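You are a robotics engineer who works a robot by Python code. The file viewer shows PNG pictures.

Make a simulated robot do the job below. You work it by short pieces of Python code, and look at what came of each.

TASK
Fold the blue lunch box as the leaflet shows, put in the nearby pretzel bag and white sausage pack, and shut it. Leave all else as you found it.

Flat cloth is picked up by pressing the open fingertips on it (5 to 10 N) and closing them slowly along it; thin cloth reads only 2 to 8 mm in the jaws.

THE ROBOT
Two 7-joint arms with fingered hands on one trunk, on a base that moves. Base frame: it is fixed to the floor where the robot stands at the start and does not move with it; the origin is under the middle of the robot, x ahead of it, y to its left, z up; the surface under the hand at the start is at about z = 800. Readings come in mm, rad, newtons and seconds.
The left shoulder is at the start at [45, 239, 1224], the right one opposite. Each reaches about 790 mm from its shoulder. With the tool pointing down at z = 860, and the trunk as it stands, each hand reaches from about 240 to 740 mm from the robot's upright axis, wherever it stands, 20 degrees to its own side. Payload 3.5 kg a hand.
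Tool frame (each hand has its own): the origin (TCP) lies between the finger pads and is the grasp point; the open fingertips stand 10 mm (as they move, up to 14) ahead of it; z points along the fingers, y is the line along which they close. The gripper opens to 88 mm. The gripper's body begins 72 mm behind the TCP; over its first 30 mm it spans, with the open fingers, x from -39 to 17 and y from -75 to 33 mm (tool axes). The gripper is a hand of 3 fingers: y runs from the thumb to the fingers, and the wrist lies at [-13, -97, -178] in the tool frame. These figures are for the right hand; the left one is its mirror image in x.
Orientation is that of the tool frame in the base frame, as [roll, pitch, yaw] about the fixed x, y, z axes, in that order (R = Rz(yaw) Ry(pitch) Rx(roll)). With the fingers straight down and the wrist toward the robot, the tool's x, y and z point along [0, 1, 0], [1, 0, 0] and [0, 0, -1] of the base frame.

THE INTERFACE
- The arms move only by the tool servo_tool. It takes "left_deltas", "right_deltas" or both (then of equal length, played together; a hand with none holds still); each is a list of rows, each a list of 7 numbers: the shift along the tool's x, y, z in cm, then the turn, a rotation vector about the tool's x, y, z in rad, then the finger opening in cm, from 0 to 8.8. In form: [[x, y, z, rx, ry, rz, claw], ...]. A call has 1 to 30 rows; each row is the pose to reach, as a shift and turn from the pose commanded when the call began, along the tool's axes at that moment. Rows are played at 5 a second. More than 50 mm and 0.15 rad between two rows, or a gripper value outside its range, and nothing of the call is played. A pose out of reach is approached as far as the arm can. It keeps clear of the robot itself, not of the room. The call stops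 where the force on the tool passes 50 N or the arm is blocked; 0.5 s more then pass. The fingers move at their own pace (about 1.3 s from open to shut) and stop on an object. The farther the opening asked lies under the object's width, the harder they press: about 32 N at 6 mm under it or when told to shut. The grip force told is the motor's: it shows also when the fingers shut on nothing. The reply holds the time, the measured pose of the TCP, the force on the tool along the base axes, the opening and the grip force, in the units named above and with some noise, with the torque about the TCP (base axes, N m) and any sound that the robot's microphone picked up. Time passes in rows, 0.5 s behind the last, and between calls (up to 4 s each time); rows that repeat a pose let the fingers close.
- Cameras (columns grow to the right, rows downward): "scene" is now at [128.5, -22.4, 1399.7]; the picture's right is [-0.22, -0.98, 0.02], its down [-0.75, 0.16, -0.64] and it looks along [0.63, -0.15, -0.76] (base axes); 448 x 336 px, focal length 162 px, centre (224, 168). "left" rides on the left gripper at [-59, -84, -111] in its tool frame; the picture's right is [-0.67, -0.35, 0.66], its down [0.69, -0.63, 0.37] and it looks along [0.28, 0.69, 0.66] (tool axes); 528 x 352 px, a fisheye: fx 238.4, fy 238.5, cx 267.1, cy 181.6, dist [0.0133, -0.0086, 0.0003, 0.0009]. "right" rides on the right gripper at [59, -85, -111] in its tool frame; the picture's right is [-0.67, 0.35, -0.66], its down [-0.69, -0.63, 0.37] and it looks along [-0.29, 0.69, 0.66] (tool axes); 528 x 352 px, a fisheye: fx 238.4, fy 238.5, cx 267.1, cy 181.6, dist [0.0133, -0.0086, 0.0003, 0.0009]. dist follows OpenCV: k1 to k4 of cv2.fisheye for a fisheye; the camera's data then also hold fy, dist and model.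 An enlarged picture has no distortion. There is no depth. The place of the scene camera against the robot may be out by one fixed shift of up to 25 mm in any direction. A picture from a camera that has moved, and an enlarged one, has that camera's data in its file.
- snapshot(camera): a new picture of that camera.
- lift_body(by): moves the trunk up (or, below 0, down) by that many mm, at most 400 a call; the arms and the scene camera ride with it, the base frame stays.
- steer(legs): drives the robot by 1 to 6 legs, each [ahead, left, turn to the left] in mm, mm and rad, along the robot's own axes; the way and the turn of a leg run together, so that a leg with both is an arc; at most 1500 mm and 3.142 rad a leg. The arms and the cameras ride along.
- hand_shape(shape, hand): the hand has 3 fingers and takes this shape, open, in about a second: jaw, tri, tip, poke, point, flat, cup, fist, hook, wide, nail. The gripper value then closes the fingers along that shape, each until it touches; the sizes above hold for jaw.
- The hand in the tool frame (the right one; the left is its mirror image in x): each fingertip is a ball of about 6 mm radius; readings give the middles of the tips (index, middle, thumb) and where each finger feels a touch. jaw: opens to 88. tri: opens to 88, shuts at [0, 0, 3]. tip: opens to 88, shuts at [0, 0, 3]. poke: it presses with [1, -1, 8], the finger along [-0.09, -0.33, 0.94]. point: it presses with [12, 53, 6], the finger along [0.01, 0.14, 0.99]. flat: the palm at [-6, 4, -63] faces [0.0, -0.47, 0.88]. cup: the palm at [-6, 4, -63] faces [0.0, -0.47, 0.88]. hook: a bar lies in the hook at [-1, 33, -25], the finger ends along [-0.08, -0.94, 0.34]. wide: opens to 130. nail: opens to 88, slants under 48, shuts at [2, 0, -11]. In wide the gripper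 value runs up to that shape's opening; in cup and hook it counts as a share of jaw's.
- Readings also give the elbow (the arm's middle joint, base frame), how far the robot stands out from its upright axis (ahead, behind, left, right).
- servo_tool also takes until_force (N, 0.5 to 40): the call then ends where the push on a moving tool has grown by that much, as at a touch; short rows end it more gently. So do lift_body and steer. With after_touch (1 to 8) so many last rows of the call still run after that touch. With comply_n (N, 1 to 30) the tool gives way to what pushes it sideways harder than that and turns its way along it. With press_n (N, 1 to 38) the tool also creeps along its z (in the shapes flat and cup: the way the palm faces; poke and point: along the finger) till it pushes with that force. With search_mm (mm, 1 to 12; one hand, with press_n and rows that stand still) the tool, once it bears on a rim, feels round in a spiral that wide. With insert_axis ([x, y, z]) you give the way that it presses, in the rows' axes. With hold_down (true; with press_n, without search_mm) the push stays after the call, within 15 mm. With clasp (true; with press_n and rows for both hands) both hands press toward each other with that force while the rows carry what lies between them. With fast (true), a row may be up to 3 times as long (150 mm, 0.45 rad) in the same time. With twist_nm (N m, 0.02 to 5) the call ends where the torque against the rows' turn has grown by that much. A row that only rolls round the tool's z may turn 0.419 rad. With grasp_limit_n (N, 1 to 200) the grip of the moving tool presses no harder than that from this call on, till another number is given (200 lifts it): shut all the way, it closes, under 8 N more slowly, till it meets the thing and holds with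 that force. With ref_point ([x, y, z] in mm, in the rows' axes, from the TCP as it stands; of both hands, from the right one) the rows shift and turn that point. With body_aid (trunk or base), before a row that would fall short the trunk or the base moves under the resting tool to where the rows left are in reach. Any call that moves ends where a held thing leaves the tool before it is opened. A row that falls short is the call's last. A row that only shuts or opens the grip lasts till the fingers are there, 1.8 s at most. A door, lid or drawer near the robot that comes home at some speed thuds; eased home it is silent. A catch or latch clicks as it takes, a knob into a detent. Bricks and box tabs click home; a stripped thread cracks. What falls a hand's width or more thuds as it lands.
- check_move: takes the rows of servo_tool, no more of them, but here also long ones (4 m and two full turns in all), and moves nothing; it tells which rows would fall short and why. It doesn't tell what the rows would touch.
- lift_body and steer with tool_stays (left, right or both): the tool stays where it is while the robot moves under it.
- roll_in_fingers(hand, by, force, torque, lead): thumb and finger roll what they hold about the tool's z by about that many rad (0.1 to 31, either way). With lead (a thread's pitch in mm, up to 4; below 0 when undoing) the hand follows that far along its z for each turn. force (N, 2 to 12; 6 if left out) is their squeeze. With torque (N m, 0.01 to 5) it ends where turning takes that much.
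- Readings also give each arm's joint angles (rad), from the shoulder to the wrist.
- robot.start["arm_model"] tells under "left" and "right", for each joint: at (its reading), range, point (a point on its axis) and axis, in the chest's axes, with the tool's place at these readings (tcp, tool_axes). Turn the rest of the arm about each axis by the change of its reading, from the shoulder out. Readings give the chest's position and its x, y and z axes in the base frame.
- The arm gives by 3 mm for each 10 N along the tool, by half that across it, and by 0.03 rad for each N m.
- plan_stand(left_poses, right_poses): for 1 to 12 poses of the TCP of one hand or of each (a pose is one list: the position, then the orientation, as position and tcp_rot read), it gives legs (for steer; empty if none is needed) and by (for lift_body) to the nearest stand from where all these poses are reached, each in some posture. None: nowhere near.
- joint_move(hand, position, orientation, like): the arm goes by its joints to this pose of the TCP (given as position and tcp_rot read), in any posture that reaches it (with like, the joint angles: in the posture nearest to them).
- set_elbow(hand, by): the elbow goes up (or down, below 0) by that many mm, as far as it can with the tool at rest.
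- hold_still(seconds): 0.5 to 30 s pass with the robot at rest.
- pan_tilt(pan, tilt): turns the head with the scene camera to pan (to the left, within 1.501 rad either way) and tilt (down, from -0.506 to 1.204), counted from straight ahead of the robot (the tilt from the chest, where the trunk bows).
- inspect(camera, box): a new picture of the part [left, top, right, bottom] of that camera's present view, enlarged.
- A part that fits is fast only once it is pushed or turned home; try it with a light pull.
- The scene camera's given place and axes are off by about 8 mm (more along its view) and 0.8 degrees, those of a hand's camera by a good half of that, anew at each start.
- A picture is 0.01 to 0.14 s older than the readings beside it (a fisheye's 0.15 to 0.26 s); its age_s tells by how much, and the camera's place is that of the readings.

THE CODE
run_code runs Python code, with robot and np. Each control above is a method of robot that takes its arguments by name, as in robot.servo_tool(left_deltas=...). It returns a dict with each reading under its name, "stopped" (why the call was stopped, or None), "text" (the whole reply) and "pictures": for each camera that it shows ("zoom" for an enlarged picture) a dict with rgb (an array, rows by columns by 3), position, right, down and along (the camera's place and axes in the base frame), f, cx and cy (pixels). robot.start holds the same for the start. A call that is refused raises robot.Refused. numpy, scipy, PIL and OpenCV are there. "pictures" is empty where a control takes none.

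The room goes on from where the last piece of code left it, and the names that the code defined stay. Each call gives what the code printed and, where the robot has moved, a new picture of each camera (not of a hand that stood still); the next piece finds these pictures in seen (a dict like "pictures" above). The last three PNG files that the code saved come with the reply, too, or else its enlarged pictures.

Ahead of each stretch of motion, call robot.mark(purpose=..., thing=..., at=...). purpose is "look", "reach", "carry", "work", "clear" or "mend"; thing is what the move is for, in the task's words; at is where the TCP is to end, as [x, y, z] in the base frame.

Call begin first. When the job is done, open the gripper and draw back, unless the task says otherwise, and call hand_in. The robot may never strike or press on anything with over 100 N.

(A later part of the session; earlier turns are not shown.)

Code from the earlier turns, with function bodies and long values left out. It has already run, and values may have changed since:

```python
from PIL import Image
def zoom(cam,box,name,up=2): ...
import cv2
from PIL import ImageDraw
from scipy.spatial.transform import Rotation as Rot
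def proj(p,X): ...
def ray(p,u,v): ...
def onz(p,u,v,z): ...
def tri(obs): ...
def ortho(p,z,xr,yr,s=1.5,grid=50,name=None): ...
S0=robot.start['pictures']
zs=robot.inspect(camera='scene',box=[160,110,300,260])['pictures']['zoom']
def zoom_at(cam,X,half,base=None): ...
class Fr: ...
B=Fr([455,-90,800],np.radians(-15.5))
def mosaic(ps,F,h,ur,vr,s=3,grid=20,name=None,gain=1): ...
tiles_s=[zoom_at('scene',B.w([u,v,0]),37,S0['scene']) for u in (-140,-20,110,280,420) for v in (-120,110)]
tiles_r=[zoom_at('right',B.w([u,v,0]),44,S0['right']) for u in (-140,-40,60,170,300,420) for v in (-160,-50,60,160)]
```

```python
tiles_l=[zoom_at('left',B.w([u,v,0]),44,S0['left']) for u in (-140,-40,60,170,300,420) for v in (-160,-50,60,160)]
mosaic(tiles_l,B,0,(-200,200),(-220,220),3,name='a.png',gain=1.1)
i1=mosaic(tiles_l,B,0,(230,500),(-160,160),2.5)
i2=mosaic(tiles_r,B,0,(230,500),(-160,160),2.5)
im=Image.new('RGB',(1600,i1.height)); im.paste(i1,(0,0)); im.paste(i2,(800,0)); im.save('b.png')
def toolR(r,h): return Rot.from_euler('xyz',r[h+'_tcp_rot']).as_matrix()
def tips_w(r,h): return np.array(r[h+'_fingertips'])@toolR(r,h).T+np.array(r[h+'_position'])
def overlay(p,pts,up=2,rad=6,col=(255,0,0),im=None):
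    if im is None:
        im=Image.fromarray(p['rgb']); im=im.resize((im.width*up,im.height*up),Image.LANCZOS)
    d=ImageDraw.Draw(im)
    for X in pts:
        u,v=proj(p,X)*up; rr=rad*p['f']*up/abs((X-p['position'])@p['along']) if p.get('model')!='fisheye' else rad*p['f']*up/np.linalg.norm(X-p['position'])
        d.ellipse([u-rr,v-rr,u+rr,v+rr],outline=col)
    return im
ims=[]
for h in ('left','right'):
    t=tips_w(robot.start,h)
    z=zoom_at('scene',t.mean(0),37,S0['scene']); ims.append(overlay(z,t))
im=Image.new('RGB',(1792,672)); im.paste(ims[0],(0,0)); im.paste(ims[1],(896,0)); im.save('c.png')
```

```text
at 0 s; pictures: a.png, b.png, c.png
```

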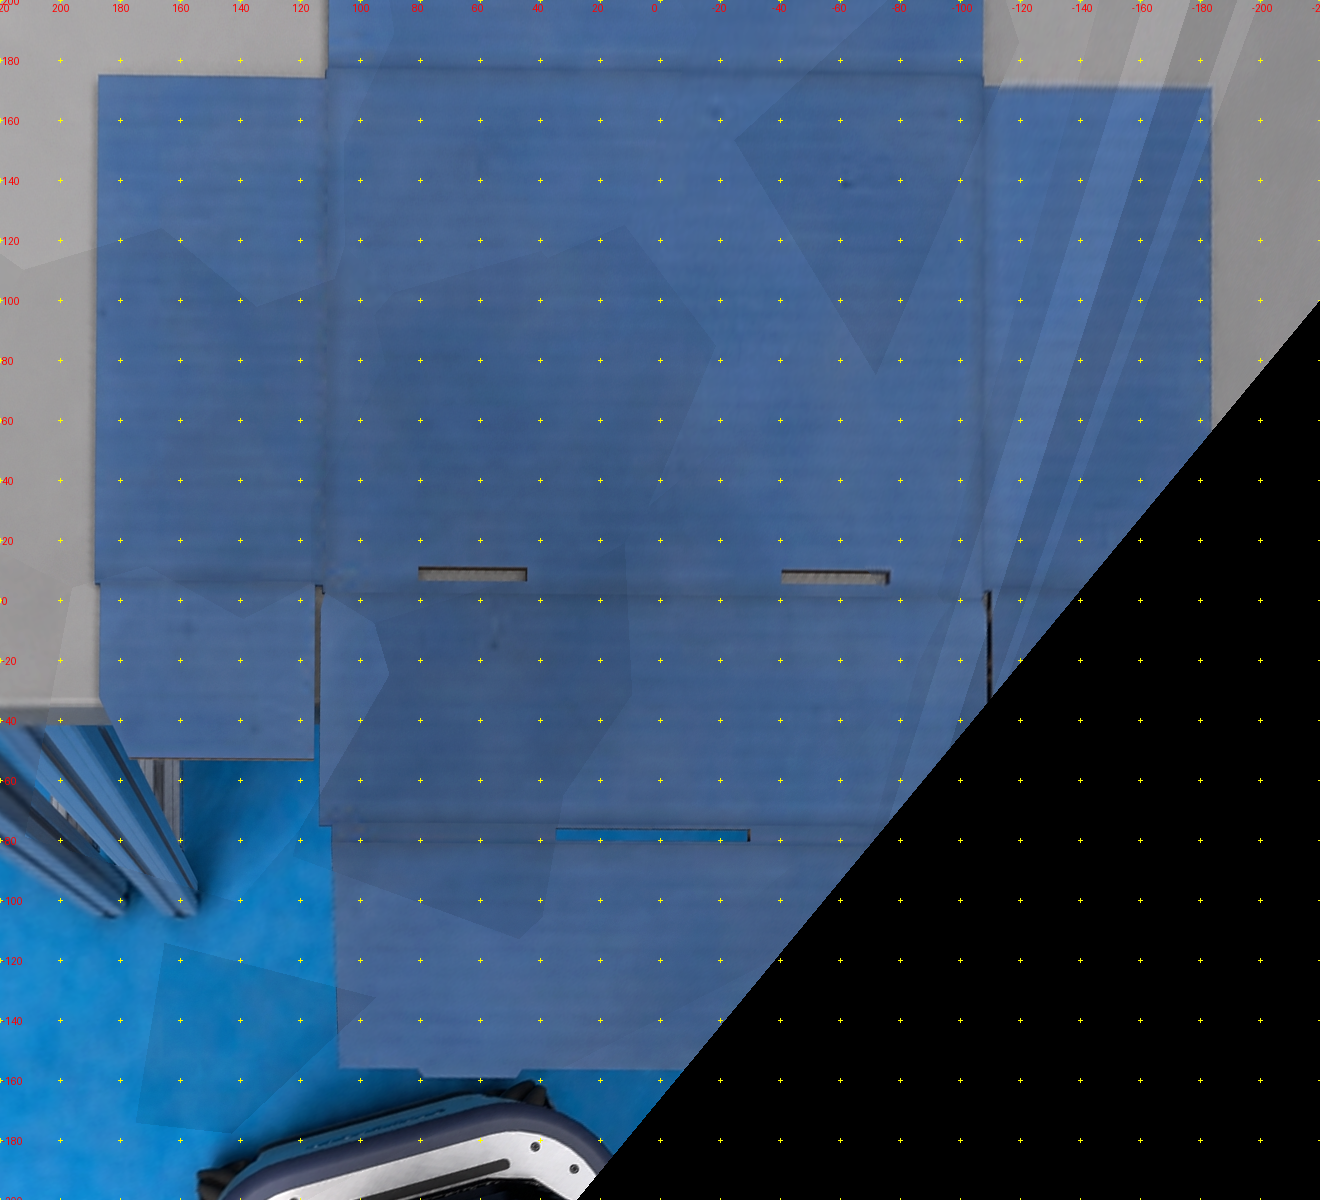

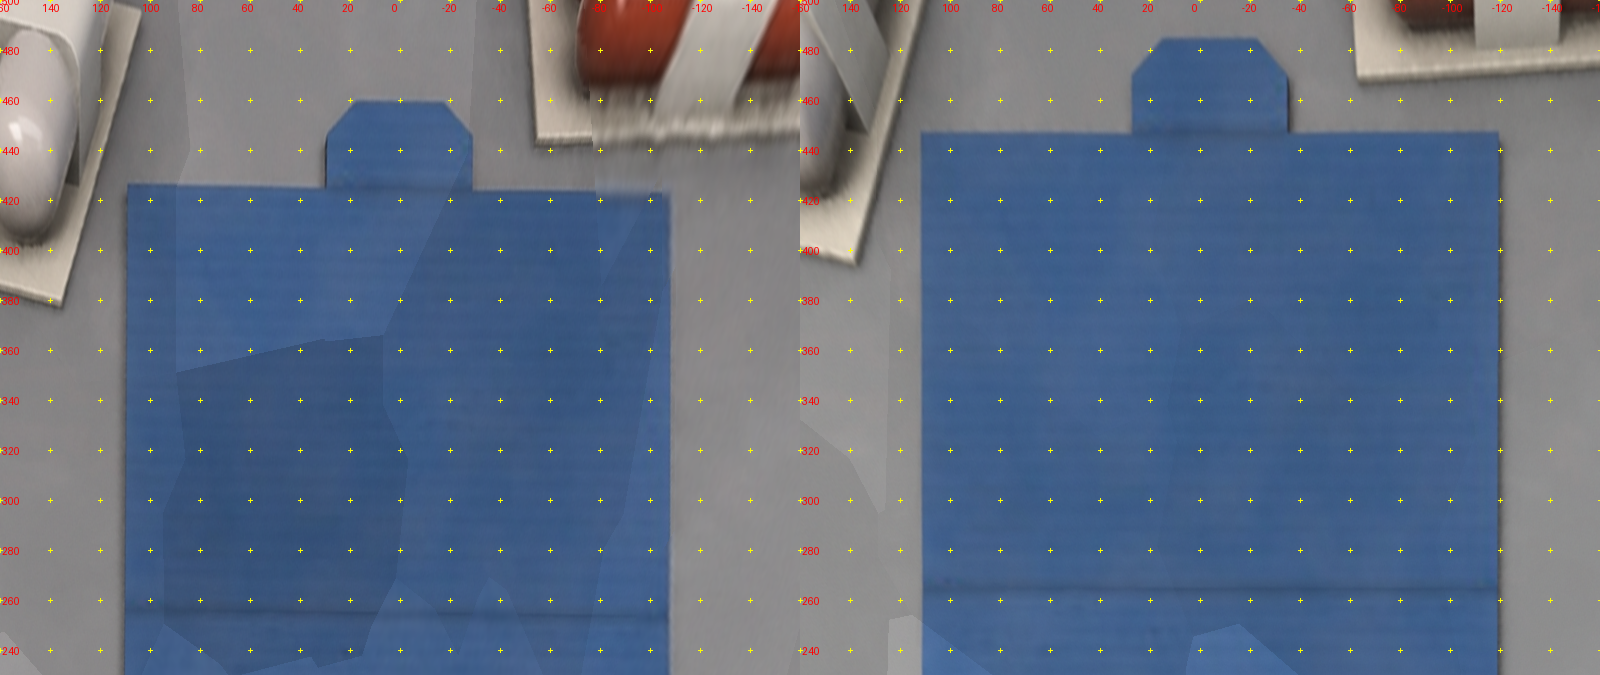

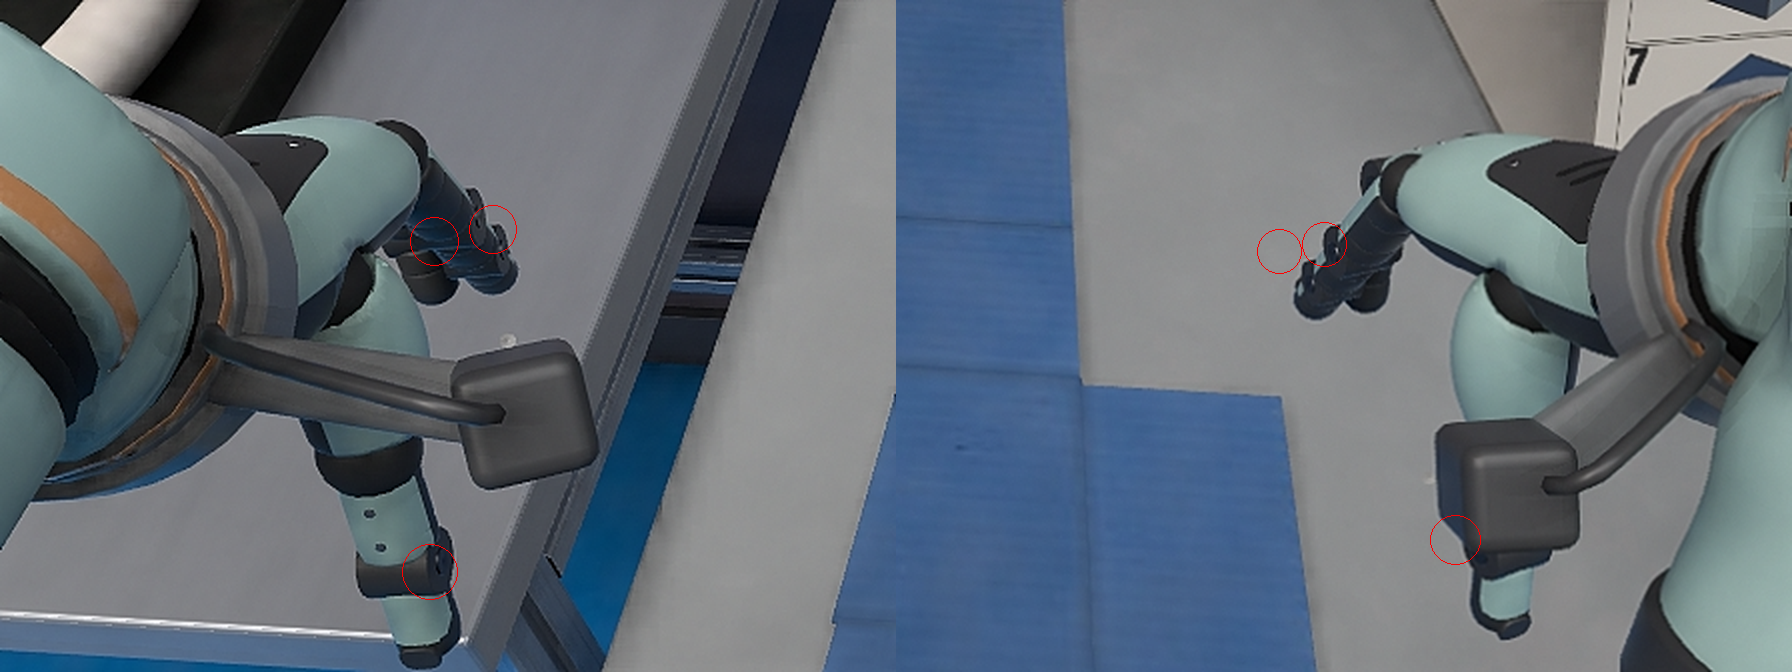

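```python
ZT={}
ims=[]
for h in ('left','right'):
    t=tips_w(robot.start,h)
    ZT['scene',h]=zoom_at('scene',t.mean(0),37,S0['scene'])
    ZT[h,0]=zoom_at(h,t[:2].mean(0),44,S0[h]); ZT[h,1]=zoom_at(h,t[2],44,S0[h])
    ims+= [overlay(ZT[h,0],t,up=1),overlay(ZT[h,1],t,up=1)]
im=Image.new('RGB',(1056,1056))
for i,x in enumerate(ims): im.paste(x,((i%2)*528,(i//2)*528))
im.save('a.png')
zp=robot.inspect(camera='scene',box=[325,165,400,221])['pictures']['zoom']
Image.fromarray(zp['rgb']).resize((896,672),Image.LANCZOS).save('b.png')
```

```text
at 0 s; pictures: a.png, b.png
```

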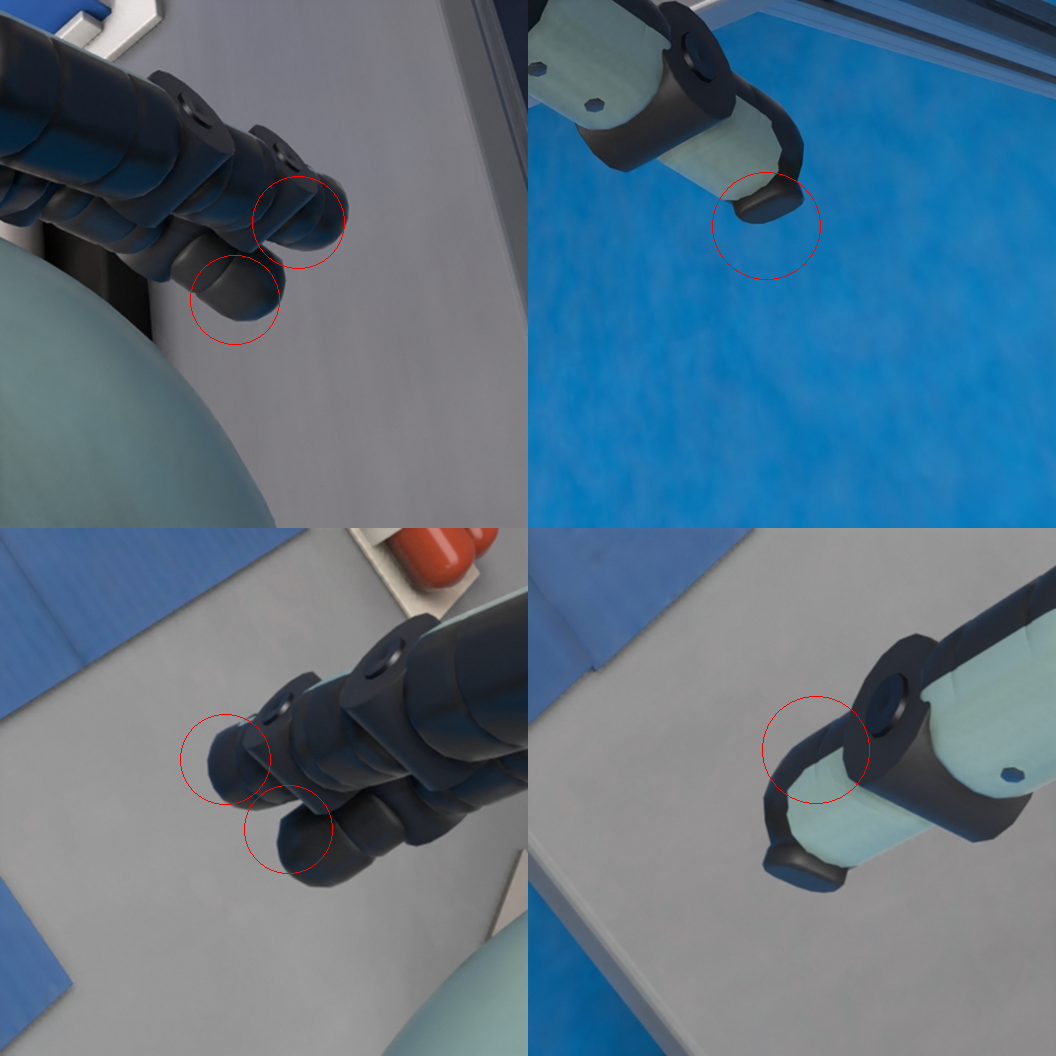

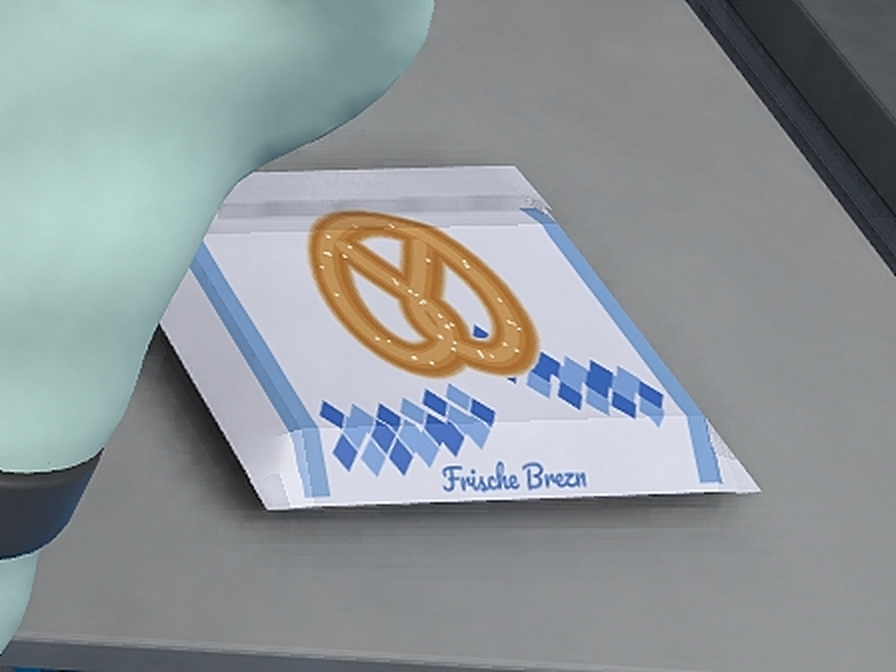

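```python
from scipy.optimize import least_squares
def camR(p): 
    M=np.stack([p['right'],p['down'],p['along']],1); U,_,Vt=np.linalg.svd(M); return U@Vt
def mA(c,r): return B.w([200-r/3,220-c/3,0])
def mBs(c,r): return B.w([620-r/2.5,240-c/2.5,0])
def mBh(c,r): return B.w([500-r/2.5,160-c/2.5,0])
# features: name -> (uvar, vvar, sign)
feat={'sideFar':0,'slotO':1,'slotI':2,'earI':3,'earO':4,'tslot':5,'innerC':6,'lidC':7,'tongT':8,'sideFarI':9}
init=np.array([[178,190],[8,58],[8,43],[-58,118],[-58,180],[-80,33],[-162,108],[440,112],[475,18],[178,113]],float)
obs=[]
def add(cam,f,sg,X): obs.append((cam,feat[f],sg,X))
for f,sg,c,r in [('sideFar',1,85,68),('sideFar',-1,1258,69),('slotO',1,426,583),('slotI',1,538,584),('slotI',-1,805,584),('slotO',-1,918,584),('earI',-1,1027,787),('earO',-1,1220,787),('earI',1,318,785),('earO',1,122,785),('tslot',1,570,855),('tslot',-1,773,856),('innerC',-1,997,1108),('sideFarI',1,327,68),('sideFarI',-1,1017,68)]: add('right',f,sg,mA(c,r))
for f,sg,c,r in [('sideFar',1,125,108),('sideFar',-1,1273,127),('slotO',1,451,619),('slotI',1,563,621),('slotI',-1,824,624),('slotO',-1,936,625),('earI',-1,1040,825),('earO',-1,1229,827),('earI',1,343,816),('earO',1,153,814),('tslot',1,591,888),('tslot',-1,790,891),('innerC',1,370,1133),('innerC',-1,1007,1141),('sideFarI',1,361,112),('sideFarI',-1,1037,122)]: add('scene',f,sg,mA(c,r))
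for f,sg,c,r in [('sideFar',1,99,74),('sideFar',-1,1211,88),('slotO',1,419,567),('slotI',1,527,568),('slotI',-1,781,570),('slotO',-1,890,571),('earI',1,314,758),('earO',1,130,757),('tslot',1,555,828),('tslot',-1,750,829),('innerC',1,339,1068),('sideFarI',1,326,78),('sideFarI',-1,984,86)]: add('left',f,sg,mA(c,r))
for f,sg,c,r in [('lidC',1,358,485),('lidC',-1,922,494),('tongT',1,597,398),('tongT',-1,686,399)]: add('scene',f,sg,mBs(c,r))
for f,sg,c,r in [('lidC',1,128,184),('lidC',-1,669,193),('tongT',1,356,100),('tongT',-1,445,101)]: add('left',f,sg,mBh(c,r))
for f,sg,c,r in [('lidC',1,121,132),('lidC',-1,698,132),('tongT',1,362,38),('tongT',-1,457,38)]: add('right',f,sg,mBh(c,r))
tobs=[('scene','left',0,ray(ZT['scene','left'],493/2,273/2)),('scene','left',1,ray(ZT['scene','left'],433/2,283/2)),('scene','left',2,ray(ZT['scene','left'],420/2,657/2)),
('scene','right',0,ray(ZT['scene','right'],419/2,298/2)),('scene','right',1,ray(ZT['scene','right'],472/2,291/2)),('scene','right',2,ray(ZT['scene','right'],619/2,627/2)),
('left','left',0,ray(ZT['left',0],308,208)),('left','left',1,ray(ZT['left',0],243,281)),('left','left',2,ray(ZT['left',1],241,201)),
('right','right',0,ray(ZT['right',0],250,240)),('right','right',1,ray(ZT['right',0],319,317)),('right','right',2,ray(ZT['right',1],277,340))]
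cams=['scene','left','right']
def unpack(x):
    C={c:(x[6*i:6*i+3],x[6*i+3:6*i+6]) for i,c in enumerate(cams)}
    return C,x[18:22],x[22:42].reshape(-1,2),x[42:51].reshape(3,3)
def res(x,ztab=None):
    C,bp,D,off=unpack(x); F=Fr(bp[:3],bp[3]); r=[]
    for cam,fi,sg,X in obs:
        p=S0[cam]; Rc=camR(p); d=X-p['position']; d/=np.linalg.norm(d)
        dp,dr=C[cam]; d2=Rc@Rot.from_rotvec(dr).as_matrix()@Rc.T@d; o=p['position']+Rc@dp
        P=F.w([D[fi,0],sg*D[fi,1],0]); e=P-o
        r+=list((e/np.linalg.norm(e)-d2)*np.linalg.norm(e)/0.4)
    for cam,h,k,d in tobs:
        p=S0[cam]; Rc=camR(p); dp,dr=C[cam]; d2=Rc@Rot.from_rotvec(dr).as_matrix()@Rc.T@d; o=p['position']+Rc@dp
        m=np.array([-1 if h=='left' else 1,1,1])
        P=np.array(robot.start[h+'_position'])+toolR(robot.start,h)@(np.array(robot.start[h+'_fingertips'][k])+off[k]*m); e=P-o
        r+=list((e/np.linalg.norm(e)-d2)*np.linalg.norm(e)/0.7)
    for c in cams:
        r+=list(C[c][0]/(14 if c=='scene' else 3.5))+list(C[c][1]/np.radians(0.6 if c=='scene' else 0.35))
    r+=list(off[:2].ravel()/1.5)+list(off[2]/6)
    r.append((D[1,0]-8.5)/0.01)
    if ztab is not None: r.append((bp[2]-ztab)/0.5)
    return np.array(r)
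x0=np.concatenate([np.zeros(18),[455,-90,800,B.yaw],init.ravel(),np.zeros(9)])
sol=least_squares(res,x0,x_scale='jac')
np.set_printoptions(precision=2,suppress=True,linewidth=150)
C,bp,D,off=unpack(sol.x)
cov=np.linalg.inv(sol.jac.T@sol.jac); sd=np.sqrt(np.diag(cov))
print(sol.cost,len(sol.fun)); 
for c in cams: print(c,C[c][0],np.degrees(C[c][1]))
print(bp,np.degrees(bp[3]),sd[18:22]); print(dict(zip(feat,D.round(1).tolist()))); print(off)
```

```text
25.744974088684998 232
scene [ -5.62 -14.    14.89] [-0.2  -0.12 -0.5 ]
left [ -0.5    2.54 -10.5 ] [ 0.18  0.02 -0.48]
right [-2.55 -2.63  8.55] [-0.19 -0.2   0.06]
[452.43 -94.17 802.67  -0.27] -15.68796150133722 [1.91 0.47 2.97 0.  ]
{'sideFar': [174.5, 189.2], 'slotO': [8.5, 79.8], 'slotI': [8.4, 43.1], 'earI': [-56.8, 114.9], 'earO': [-56.9, 177.5], 'tslot': [-79.5, 32.9], 'innerC': [-161.2, 105.4], 'lidC': [433.8, 111.2], 'tongT': [469.8, 18.0], 'sideFarI': [174.6, 111.6]}
[[ 0.43  0.43  0.26]
 [ 0.04 -0.01 -0.38]
 [-0.79 -4.71  1.33]]
at 0 s; pictures: none, as the robot has not moved
```

```python
CAL={c:(C[c][0].copy(),C[c][1].copy()) for c in cams}
def fix(p,cam):
    q=dict(p); Rc=camR(p); dp,dr=CAL[cam]; R2=Rc@Rot.from_rotvec(dr).as_matrix()
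    q['position']=np.array(p['position'])+Rc@dp; q['right'],q['down'],q['along']=R2.T; return q
B=Fr(bp[:3],bp[3])
def hand_caps(h,w=88):
    a=w/2+6
    k=(88-w)/88
    caps=[((0,-a,1),(0,-a+1-6*k,-18),7.5),((0,-a+1-6*k,-18),(0,-45+14*k,-48),9.5),((0,-45+14*k,-48),(-3,-38,-80),16),
      ((5,a,2),(6,a-6+22*k,-25),7),((6,a-6+22*k,-25),(8,28,-62),8.5),((-9,a,3),(-10,a-6+22*k,-25),7),((-10,a-6+22*k,-25),(-12,28,-62),8.5),
      ((-6,18,-70),(-8,-10,-90),20),((-8,-10,-90),(-10,-35,-105),28),((-13,-62,-131),(-13,-70,-142),42),((-13,-97,-178),(-13,-97,-178),52),((62,-92,-118),(62,-92,-118),20),((62,-92,-118),(20,-62,-128),12)]
    m=np.array([-1 if h=='left' else 1,1,1])
    return [(np.array(p)*m,np.array(q)*m,r) for p,q,r in caps]
def hand_sph(h,P,R,w=88,step=6):
    out=[];rs=[];ids=[]
    for i,(p,q,r) in enumerate(hand_caps(h,w)):
        n=max(1,int(np.linalg.norm(q-p)/step))
        for t in np.linspace(0,1,n+1): out.append(P+R@(p+(q-p)*t)); rs.append(r); ids.append(i)
    return np.array(out),np.array(rs),np.array(ids)
ims=[]
for h in ('left','right'):
    z=fix(zoom_at('scene',np.array(robot.start[h+'_position'])+[-40,0,80],60,S0['scene']),'scene')
    X,rs,_=hand_sph(h,np.array(robot.start[h+'_position']),toolR(robot.start,h),step=15)
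    im=None
    for x,r in zip(X,rs): im=overlay(z,[x],rad=r,im=im)
    ims.append(im)
im=Image.new('RGB',(1792,672)); im.paste(ims[0],(0,0)); im.paste(ims[1],(896,0)); im.save('a.png')
z=fix(S0['right'],'right'); X,rs,ids=hand_sph('right',np.array(robot.start['right_position']),toolR(robot.start,'right'),step=15)
im=None
for x,r,i in zip(X,rs,ids):
    if i<9: im=overlay(z,[x],rad=r,im=im)
im.save('b.png')
mosaic([fix(S0['scene'],'scene')]+[fix(t,'scene') for t in tiles_s+[zp]],B,0,(-220,700),(-800,400),1.2,grid=50,name='c.png',gain=1.2)
```

```text
at 0 s; pictures: a.png, b.png, c.png
```

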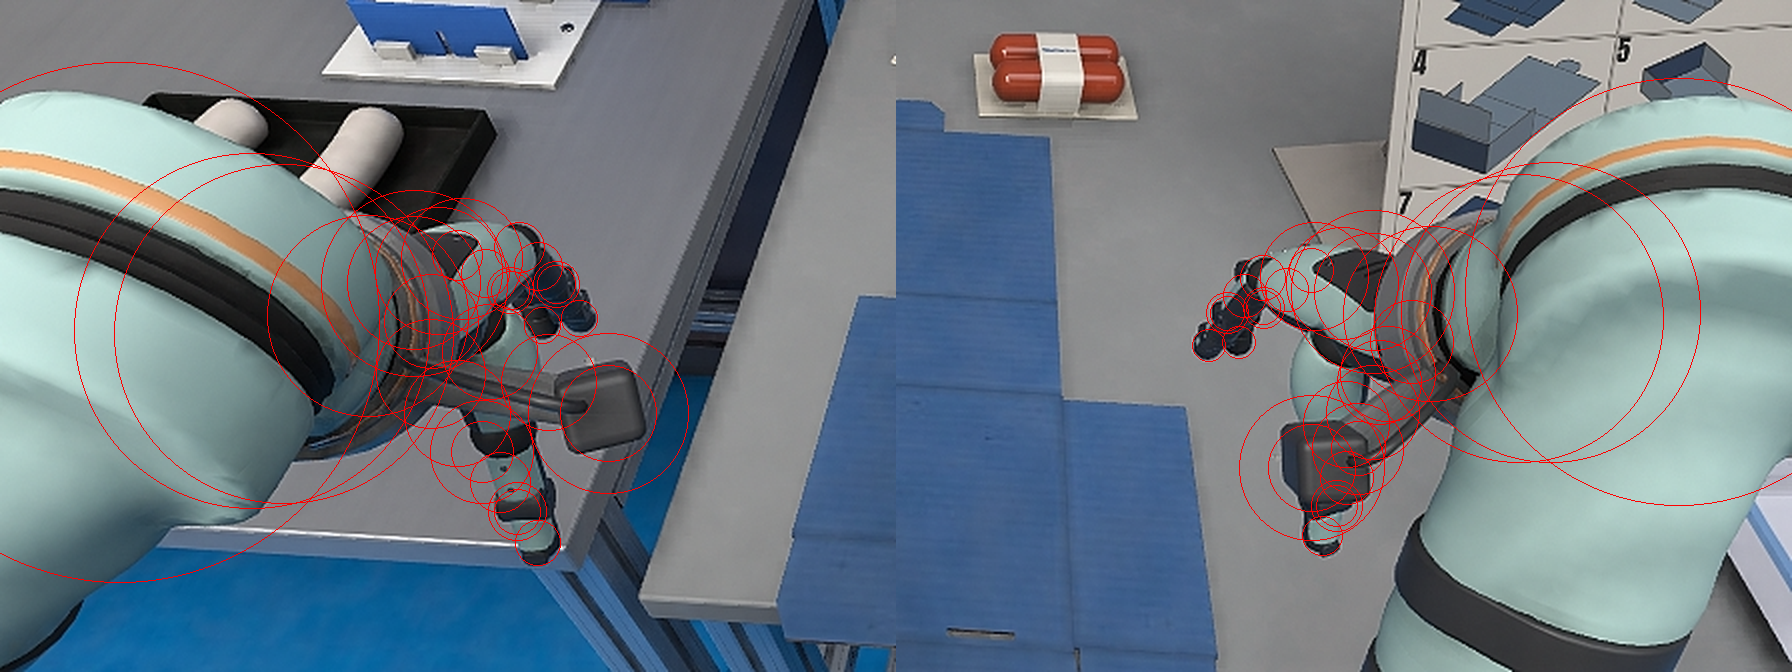

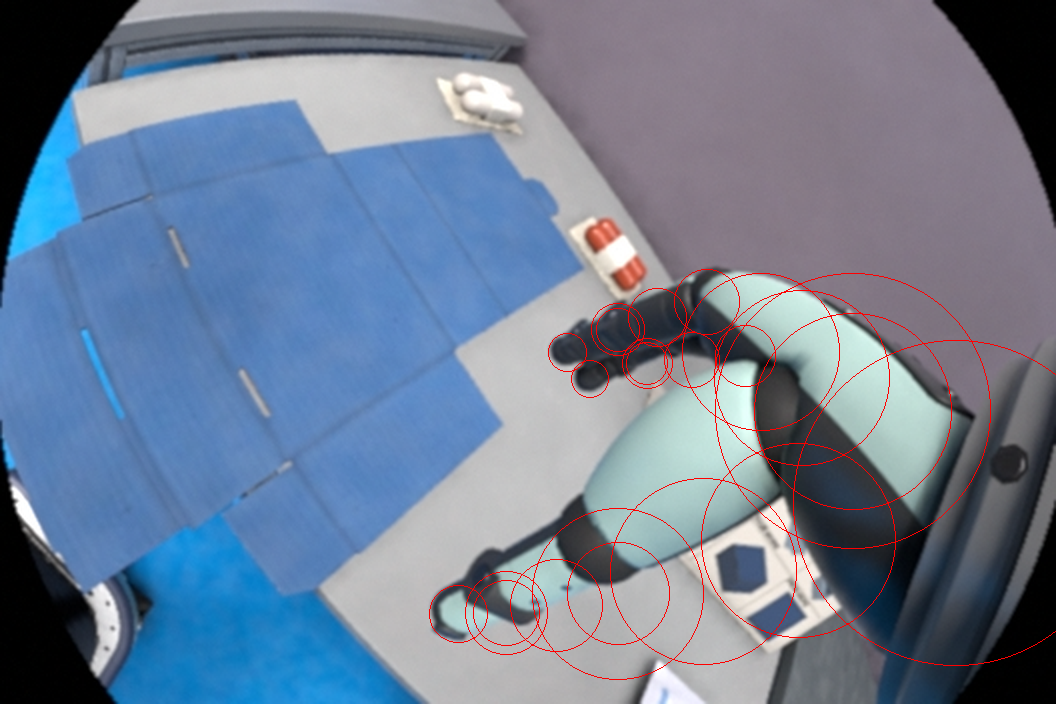

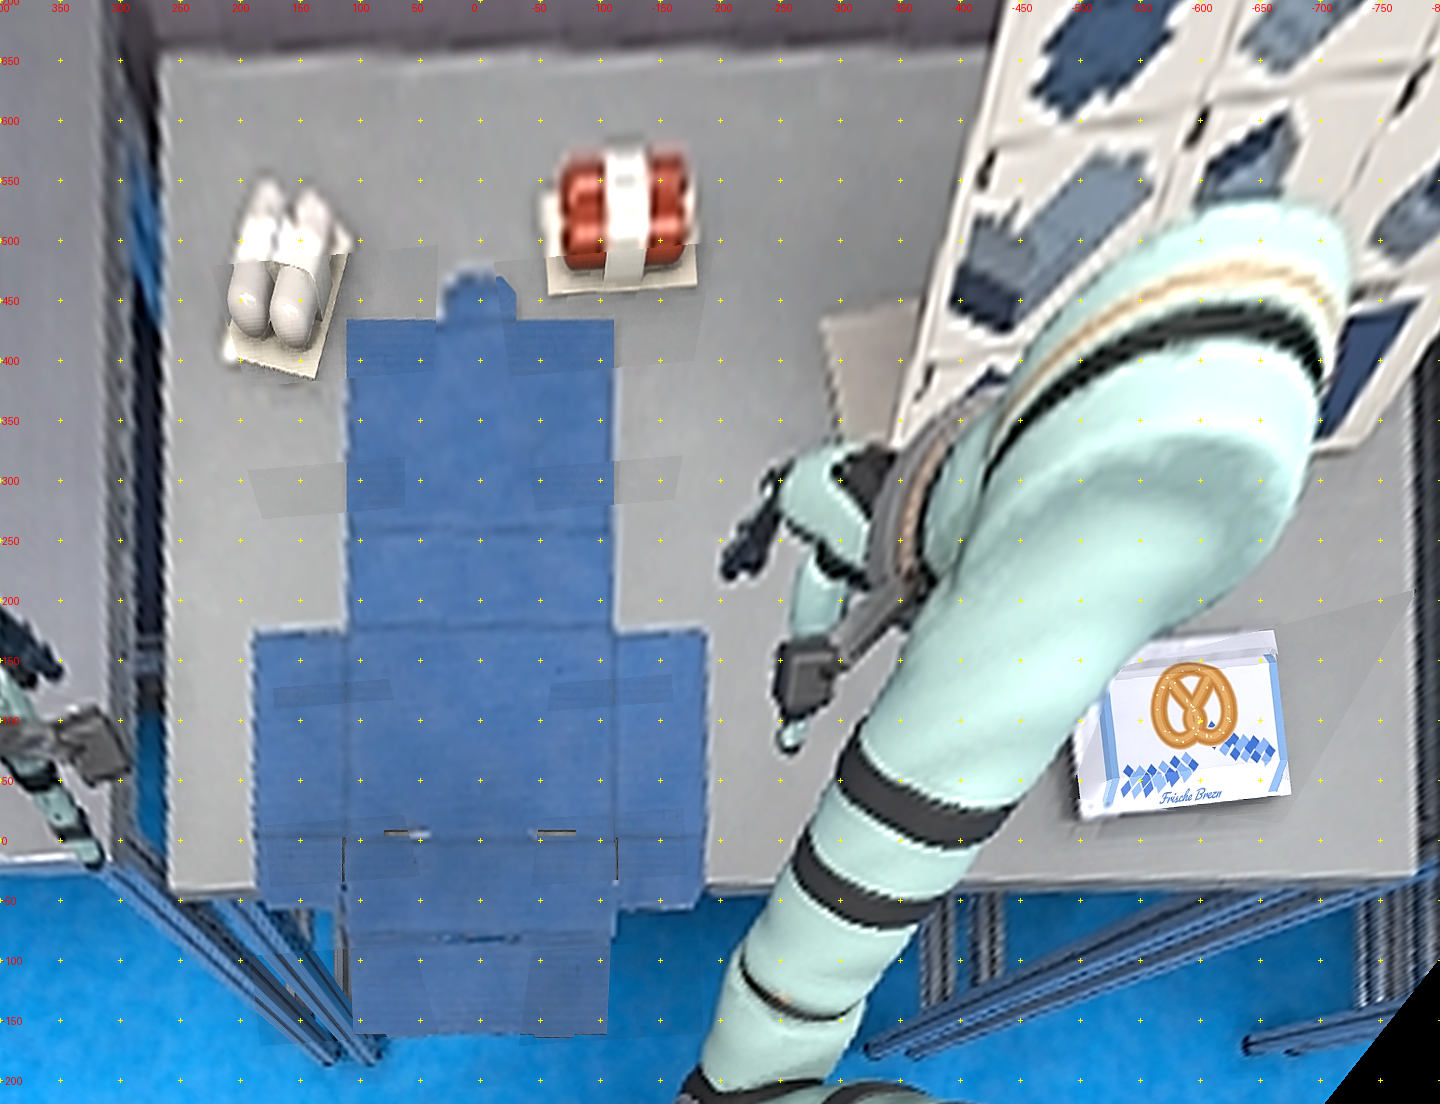

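```python
def totool(r,h,X): return (np.asarray(X)-np.array(r[h+'_position']))@toolR(r,h)
zr=fix(S0['right'],'right')
zl=fix(zoom_at('scene',np.array(robot.start['left_position'])+[-40,0,80],60,S0['scene']),'scene')
def tool_ray(p,h,u,v):
    o=totool(robot.start,h,p['position']); d=ray(p,u,v)@toolR(robot.start,h)
    if h=='left': o=o*[-1,1,1]; d=d*[-1,1,1]
    return o,d
def tri2(rs):
    A=np.zeros((3,3));b=np.zeros(3)
    for o,d in rs: M=np.eye(3)-np.outer(d,d);A+=M;b+=M@o
    X=np.linalg.solve(A,b); return X,[round(float(np.linalg.norm(np.cross(X-o,d))),1) for o,d in rs]
for n,a,b in [('IP',(503,587),(522,508)),('MCP',(597,540),(500,437)),('base',(775,410),(490,315)),('knuckle',(705,295),(520,245))]:
    r1=tool_ray(zr,'right',a[0]/2,a[1]/2); r2=tool_ray(zl,'left',b[0]/2,b[1]/2)
    print(n,tri2([r1,r2]),'x=0:',r1[0]-r1[1]*r1[0][0]/r1[1][0])
s1=fix(robot.inspect(camera='scene',box=[100,95,200,215])['pictures']['zoom'],'scene')
s2=fix(robot.inspect(camera='left',box=[230,160,400,290])['pictures']['zoom'],'left')
Image.fromarray(s1['rgb']).resize((s1['rgb'].shape[1]*2,s1['rgb'].shape[0]*2),Image.LANCZOS).save('a.png')
Image.fromarray(s2['rgb']).resize((s2['rgb'].shape[1]*2,s2['rgb'].shape[0]*2),Image.LANCZOS).save('b.png')
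i1=mosaic([fix(t,'right') for t in tiles_r],B,0,(-90,20),(-240,280),2.5,grid=10)
i2=mosaic([fix(t,'left') for t in tiles_l],B,0,(-90,20),(-240,280),2.5,grid=10)
i3=mosaic([fix(t,'scene') for t in tiles_s],B,0,(-90,20),(-240,280),2.5,grid=10)
im=Image.new('RGB',(i1.width,i1.height*3))
for i,x in enumerate((i1,i2,i3)): im.paste(x,(0,i*i1.height))
im.save('c.png')
```

```text
IP (array([ -3.65, -39.89,  -6.58]), [0.1, 0.1]) x=0: [  0.   -42.07 -12.36]
MCP (array([ -0.53, -31.6 , -37.04]), [0.3, 0.3]) x=0: [  0.   -31.81 -37.86]
base (array([ 10.99, -20.95, -81.71]), [1.4, 1.4]) x=0: [  0.   -10.53 -76.44]
knuckle (array([  8.65,  29.34, -62.06]), [0.7, 0.7]) x=0: [  0.    49.34 -54.27]
at 0 s; pictures: a.png, b.png, c.png
```

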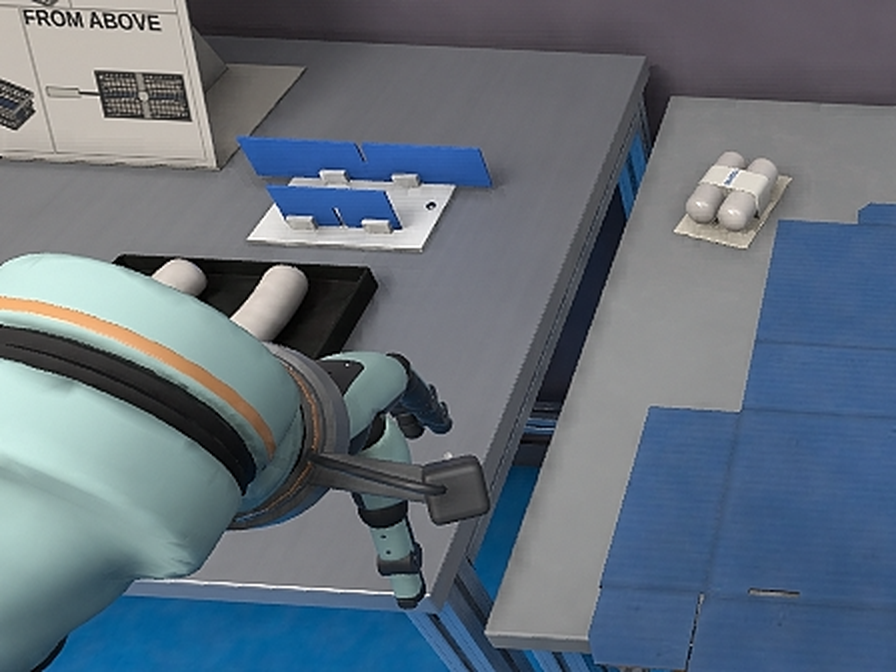

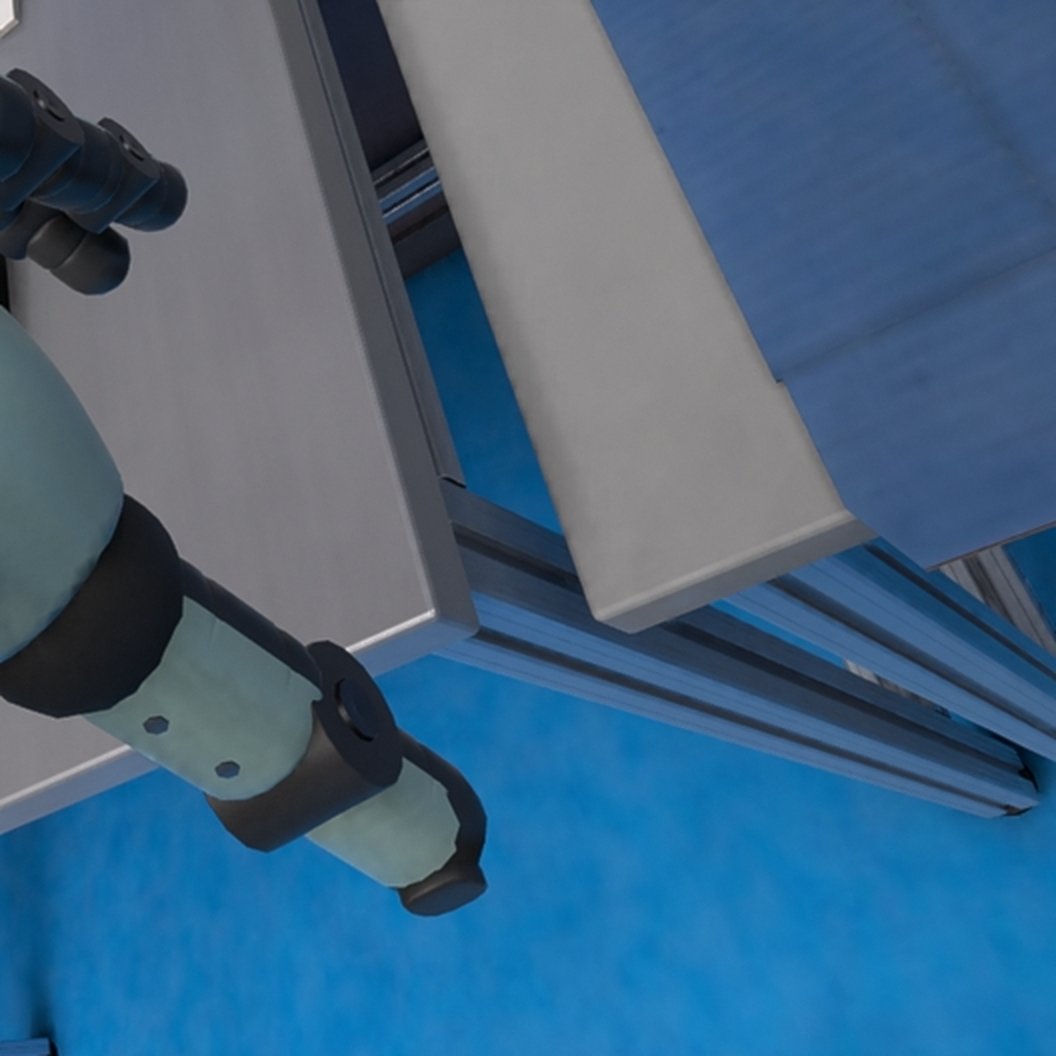

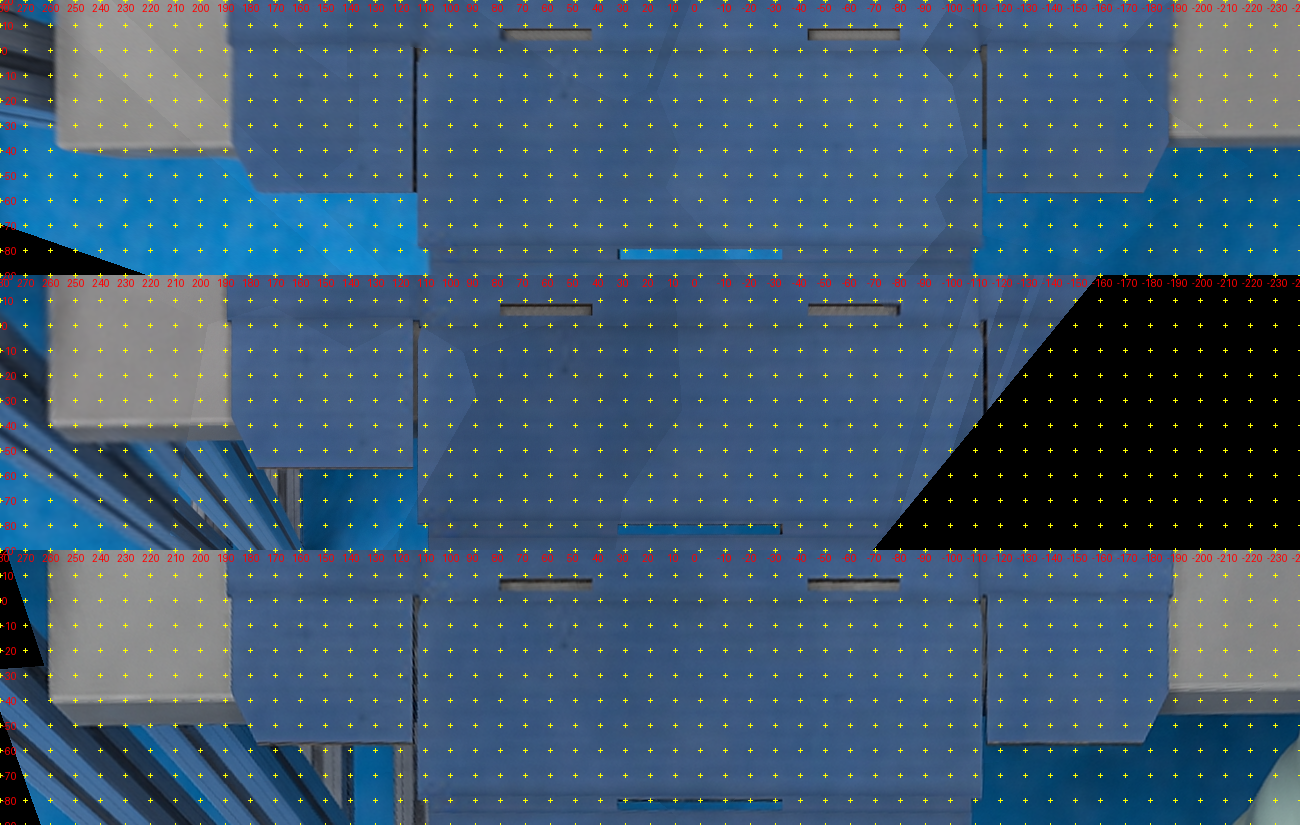

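```python
X,e=tri([(s1,430/2,594/2),(s2,436/2,612/2)]); print('left table corner',B.l(X),e)
X,e=tri([(s1,486/2,632/2),(s2,596/2,618/2)]); print('own table corner',B.l(X),e)
from scipy.spatial.transform import Slerp
from scipy.interpolate import PchipInterpolator
def hand_caps(h,w=88):
    a=w/2+6; k=(88-w)/88
    ip=(0,-40+24*k,-9-3*k); mcp=(0,-31+12*k,-38)
    caps=[((0,-a,1),ip,7),(ip,mcp,8.5),(mcp,(0,-20,-78),14),
      ((5,a,2),(6,a-7+20*k,-25),6.5),((6,a-7+20*k,-25),(8,29,-62),8),((-9,a,3),(-10,a-7+20*k,-25),6.5),((-10,a-7+20*k,-25),(-12,29,-62),8),
      ((-6,18,-70),(-8,-10,-90),20),((-8,-10,-90),(-10,-35,-105),26),((-13,-62,-131),(-13,-70,-142),42),((-13,-97,-178),(-13,-97,-178),52),((62,-92,-118),(62,-92,-118),18),((62,-92,-118),(20,-62,-128),12)]
    m=np.array([-1 if h=='left' else 1,1,1])
    return [(np.array(p)*m,np.array(q)*m,r) for p,q,r in caps]
SG={'left':1,'right':-1}
def orient(h,head,pitch,roll):
    """box-frame tool axes. head: deg inward from +u, pitch: deg below level, roll: 0 fingers above/ahead of thumb, 90 fingers outward"""
    a,p,r=np.radians([head,pitch,roll])
    hd=np.array([np.cos(a),np.sin(a),0]); rt=np.array([np.sin(a),-np.cos(a),0]); up=np.array([0,0,1.])
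    z=np.cos(p)*hd-np.sin(p)*up; ua=np.sin(p)*hd+np.cos(p)*up; y=np.cos(r)*ua+np.sin(r)*rt
    if h=='left': z=z*[1,-1,1]; y=y*[1,-1,1]
    return np.stack([np.cross(y,z),y,z],1)
TH=np.array([0,-50.,1])
def pose(pt,Rb,ref=(0,0,0),F=None):
    F=F or B; R=F.R@Rb; return F.w(pt)-R@np.array(ref,float),R
last=dict(robot.start)
CMD={h:(np.array(last[h+'_position']),toolR(last,h)) for h in SG}
WID={'left':88.,'right':88.}
def rows_from(P0,R0,path):
    return [[*(R0.T@(P-P0)/10),*Rot.from_matrix(R0.T@R).as_rotvec(),w/10] for P,R,w in path]
def smooth(start,keys,step=30,rstep=0.12,nmin=1,ease=True,n=None):
    """start,keys: (P,R,w); flowing path through the keys"""
    K=[start]+list(keys); P=np.array([k[0] for k in K]); Rs=Rot.from_matrix([k[1] for k in K]); W=np.array([k[2] for k in K],float)
    d=np.maximum(np.maximum(np.linalg.norm(np.diff(P,axis=0),axis=1)/step,(Rs[:-1].inv()*Rs[1:]).magnitude()/rstep),1e-3)
    t=np.concatenate([[0],np.cumsum(d)])
    N=n or max(nmin,int(np.ceil(t[-1]*(1.12 if ease else 1))))
    s=np.arange(1,N+1)/N
    if ease and N>4:
        vel=np.ones(N); vel[0]=0.55; vel[-1]=0.45; vel[-2]=0.85; s=np.cumsum(vel)/vel.sum()
    tt=np.minimum(s*t[-1],t[-1]); Pi=PchipInterpolator(t,P)(tt); Ri=Slerp(t,Rs)(tt).as_matrix(); Wi=np.interp(tt,t,W)
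    return list(zip(Pi,Ri,Wi))
def cur(h): return (*CMD[h],WID[h])
def check(**paths):
    a={h+'_deltas':rows_from(*CMD[h],p) for h,p in paths.items()}
    r=robot.check_move(**a); print(r['text']); return r
def side_pt(h,th,u,r=62,n=8):
    t=np.radians(th); s=SG[h]
    return np.array([u,s*(112+r*np.cos(t)+n*np.sin(t)),r*np.sin(t)-n*np.cos(t)])
def ear_pt(h,ph,z=45,r=42,n=8):
    t=np.radians(ph); s=SG[h]
    return np.array([2-r*np.cos(t)-n*np.sin(t),s*(112-r*np.sin(t)+n*np.cos(t)),z])
for h in ('right','left'):
    s=SG[h]; Rb=orient(h,35,25,70); Re=orient(h,20,35,70)
    ks=[pose([-75,s*215,40],Rb,TH),pose([-50,s*170,-12],Rb,TH),pose(side_pt(h,30,10),Rb,TH),pose(side_pt(h,70,15),Rb,TH),pose(side_pt(h,115,15),Rb,TH),pose(ear_pt(h,0),Rb,TH),pose(ear_pt(h,100),Re,TH),pose([95,s*45,10],orient(h,0,90,0))]
    check(**{h:[(*k,88) for k in ks]})
    print(Rot.from_matrix(CMD[h][1].T@ks[0][1]).magnitude())
```

```text
left table corner [-41.37 278.32  56.7 ] [0.14529144382489353, 0.14529144382496367]
own table corner [-38.61 260.15  -1.07] [0.338069827506495, 0.33806982750647685]
every row is in reach
right fingertips at the last pose, as now bent (base frame): [[579.0, -171.0, 813.0], [576.0, -185.0, 812.0], [482.0, -149.0, 814.0]]
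1.4086151201414165
every row is in reach
left fingertips at the last pose, as now bent (base frame): [[602.0, -94.0, 812.0], [607.0, -81.0, 811.0], [508.0, -63.0, 813.0]]
1.179384560988776
at 0 s; pictures: scene
```

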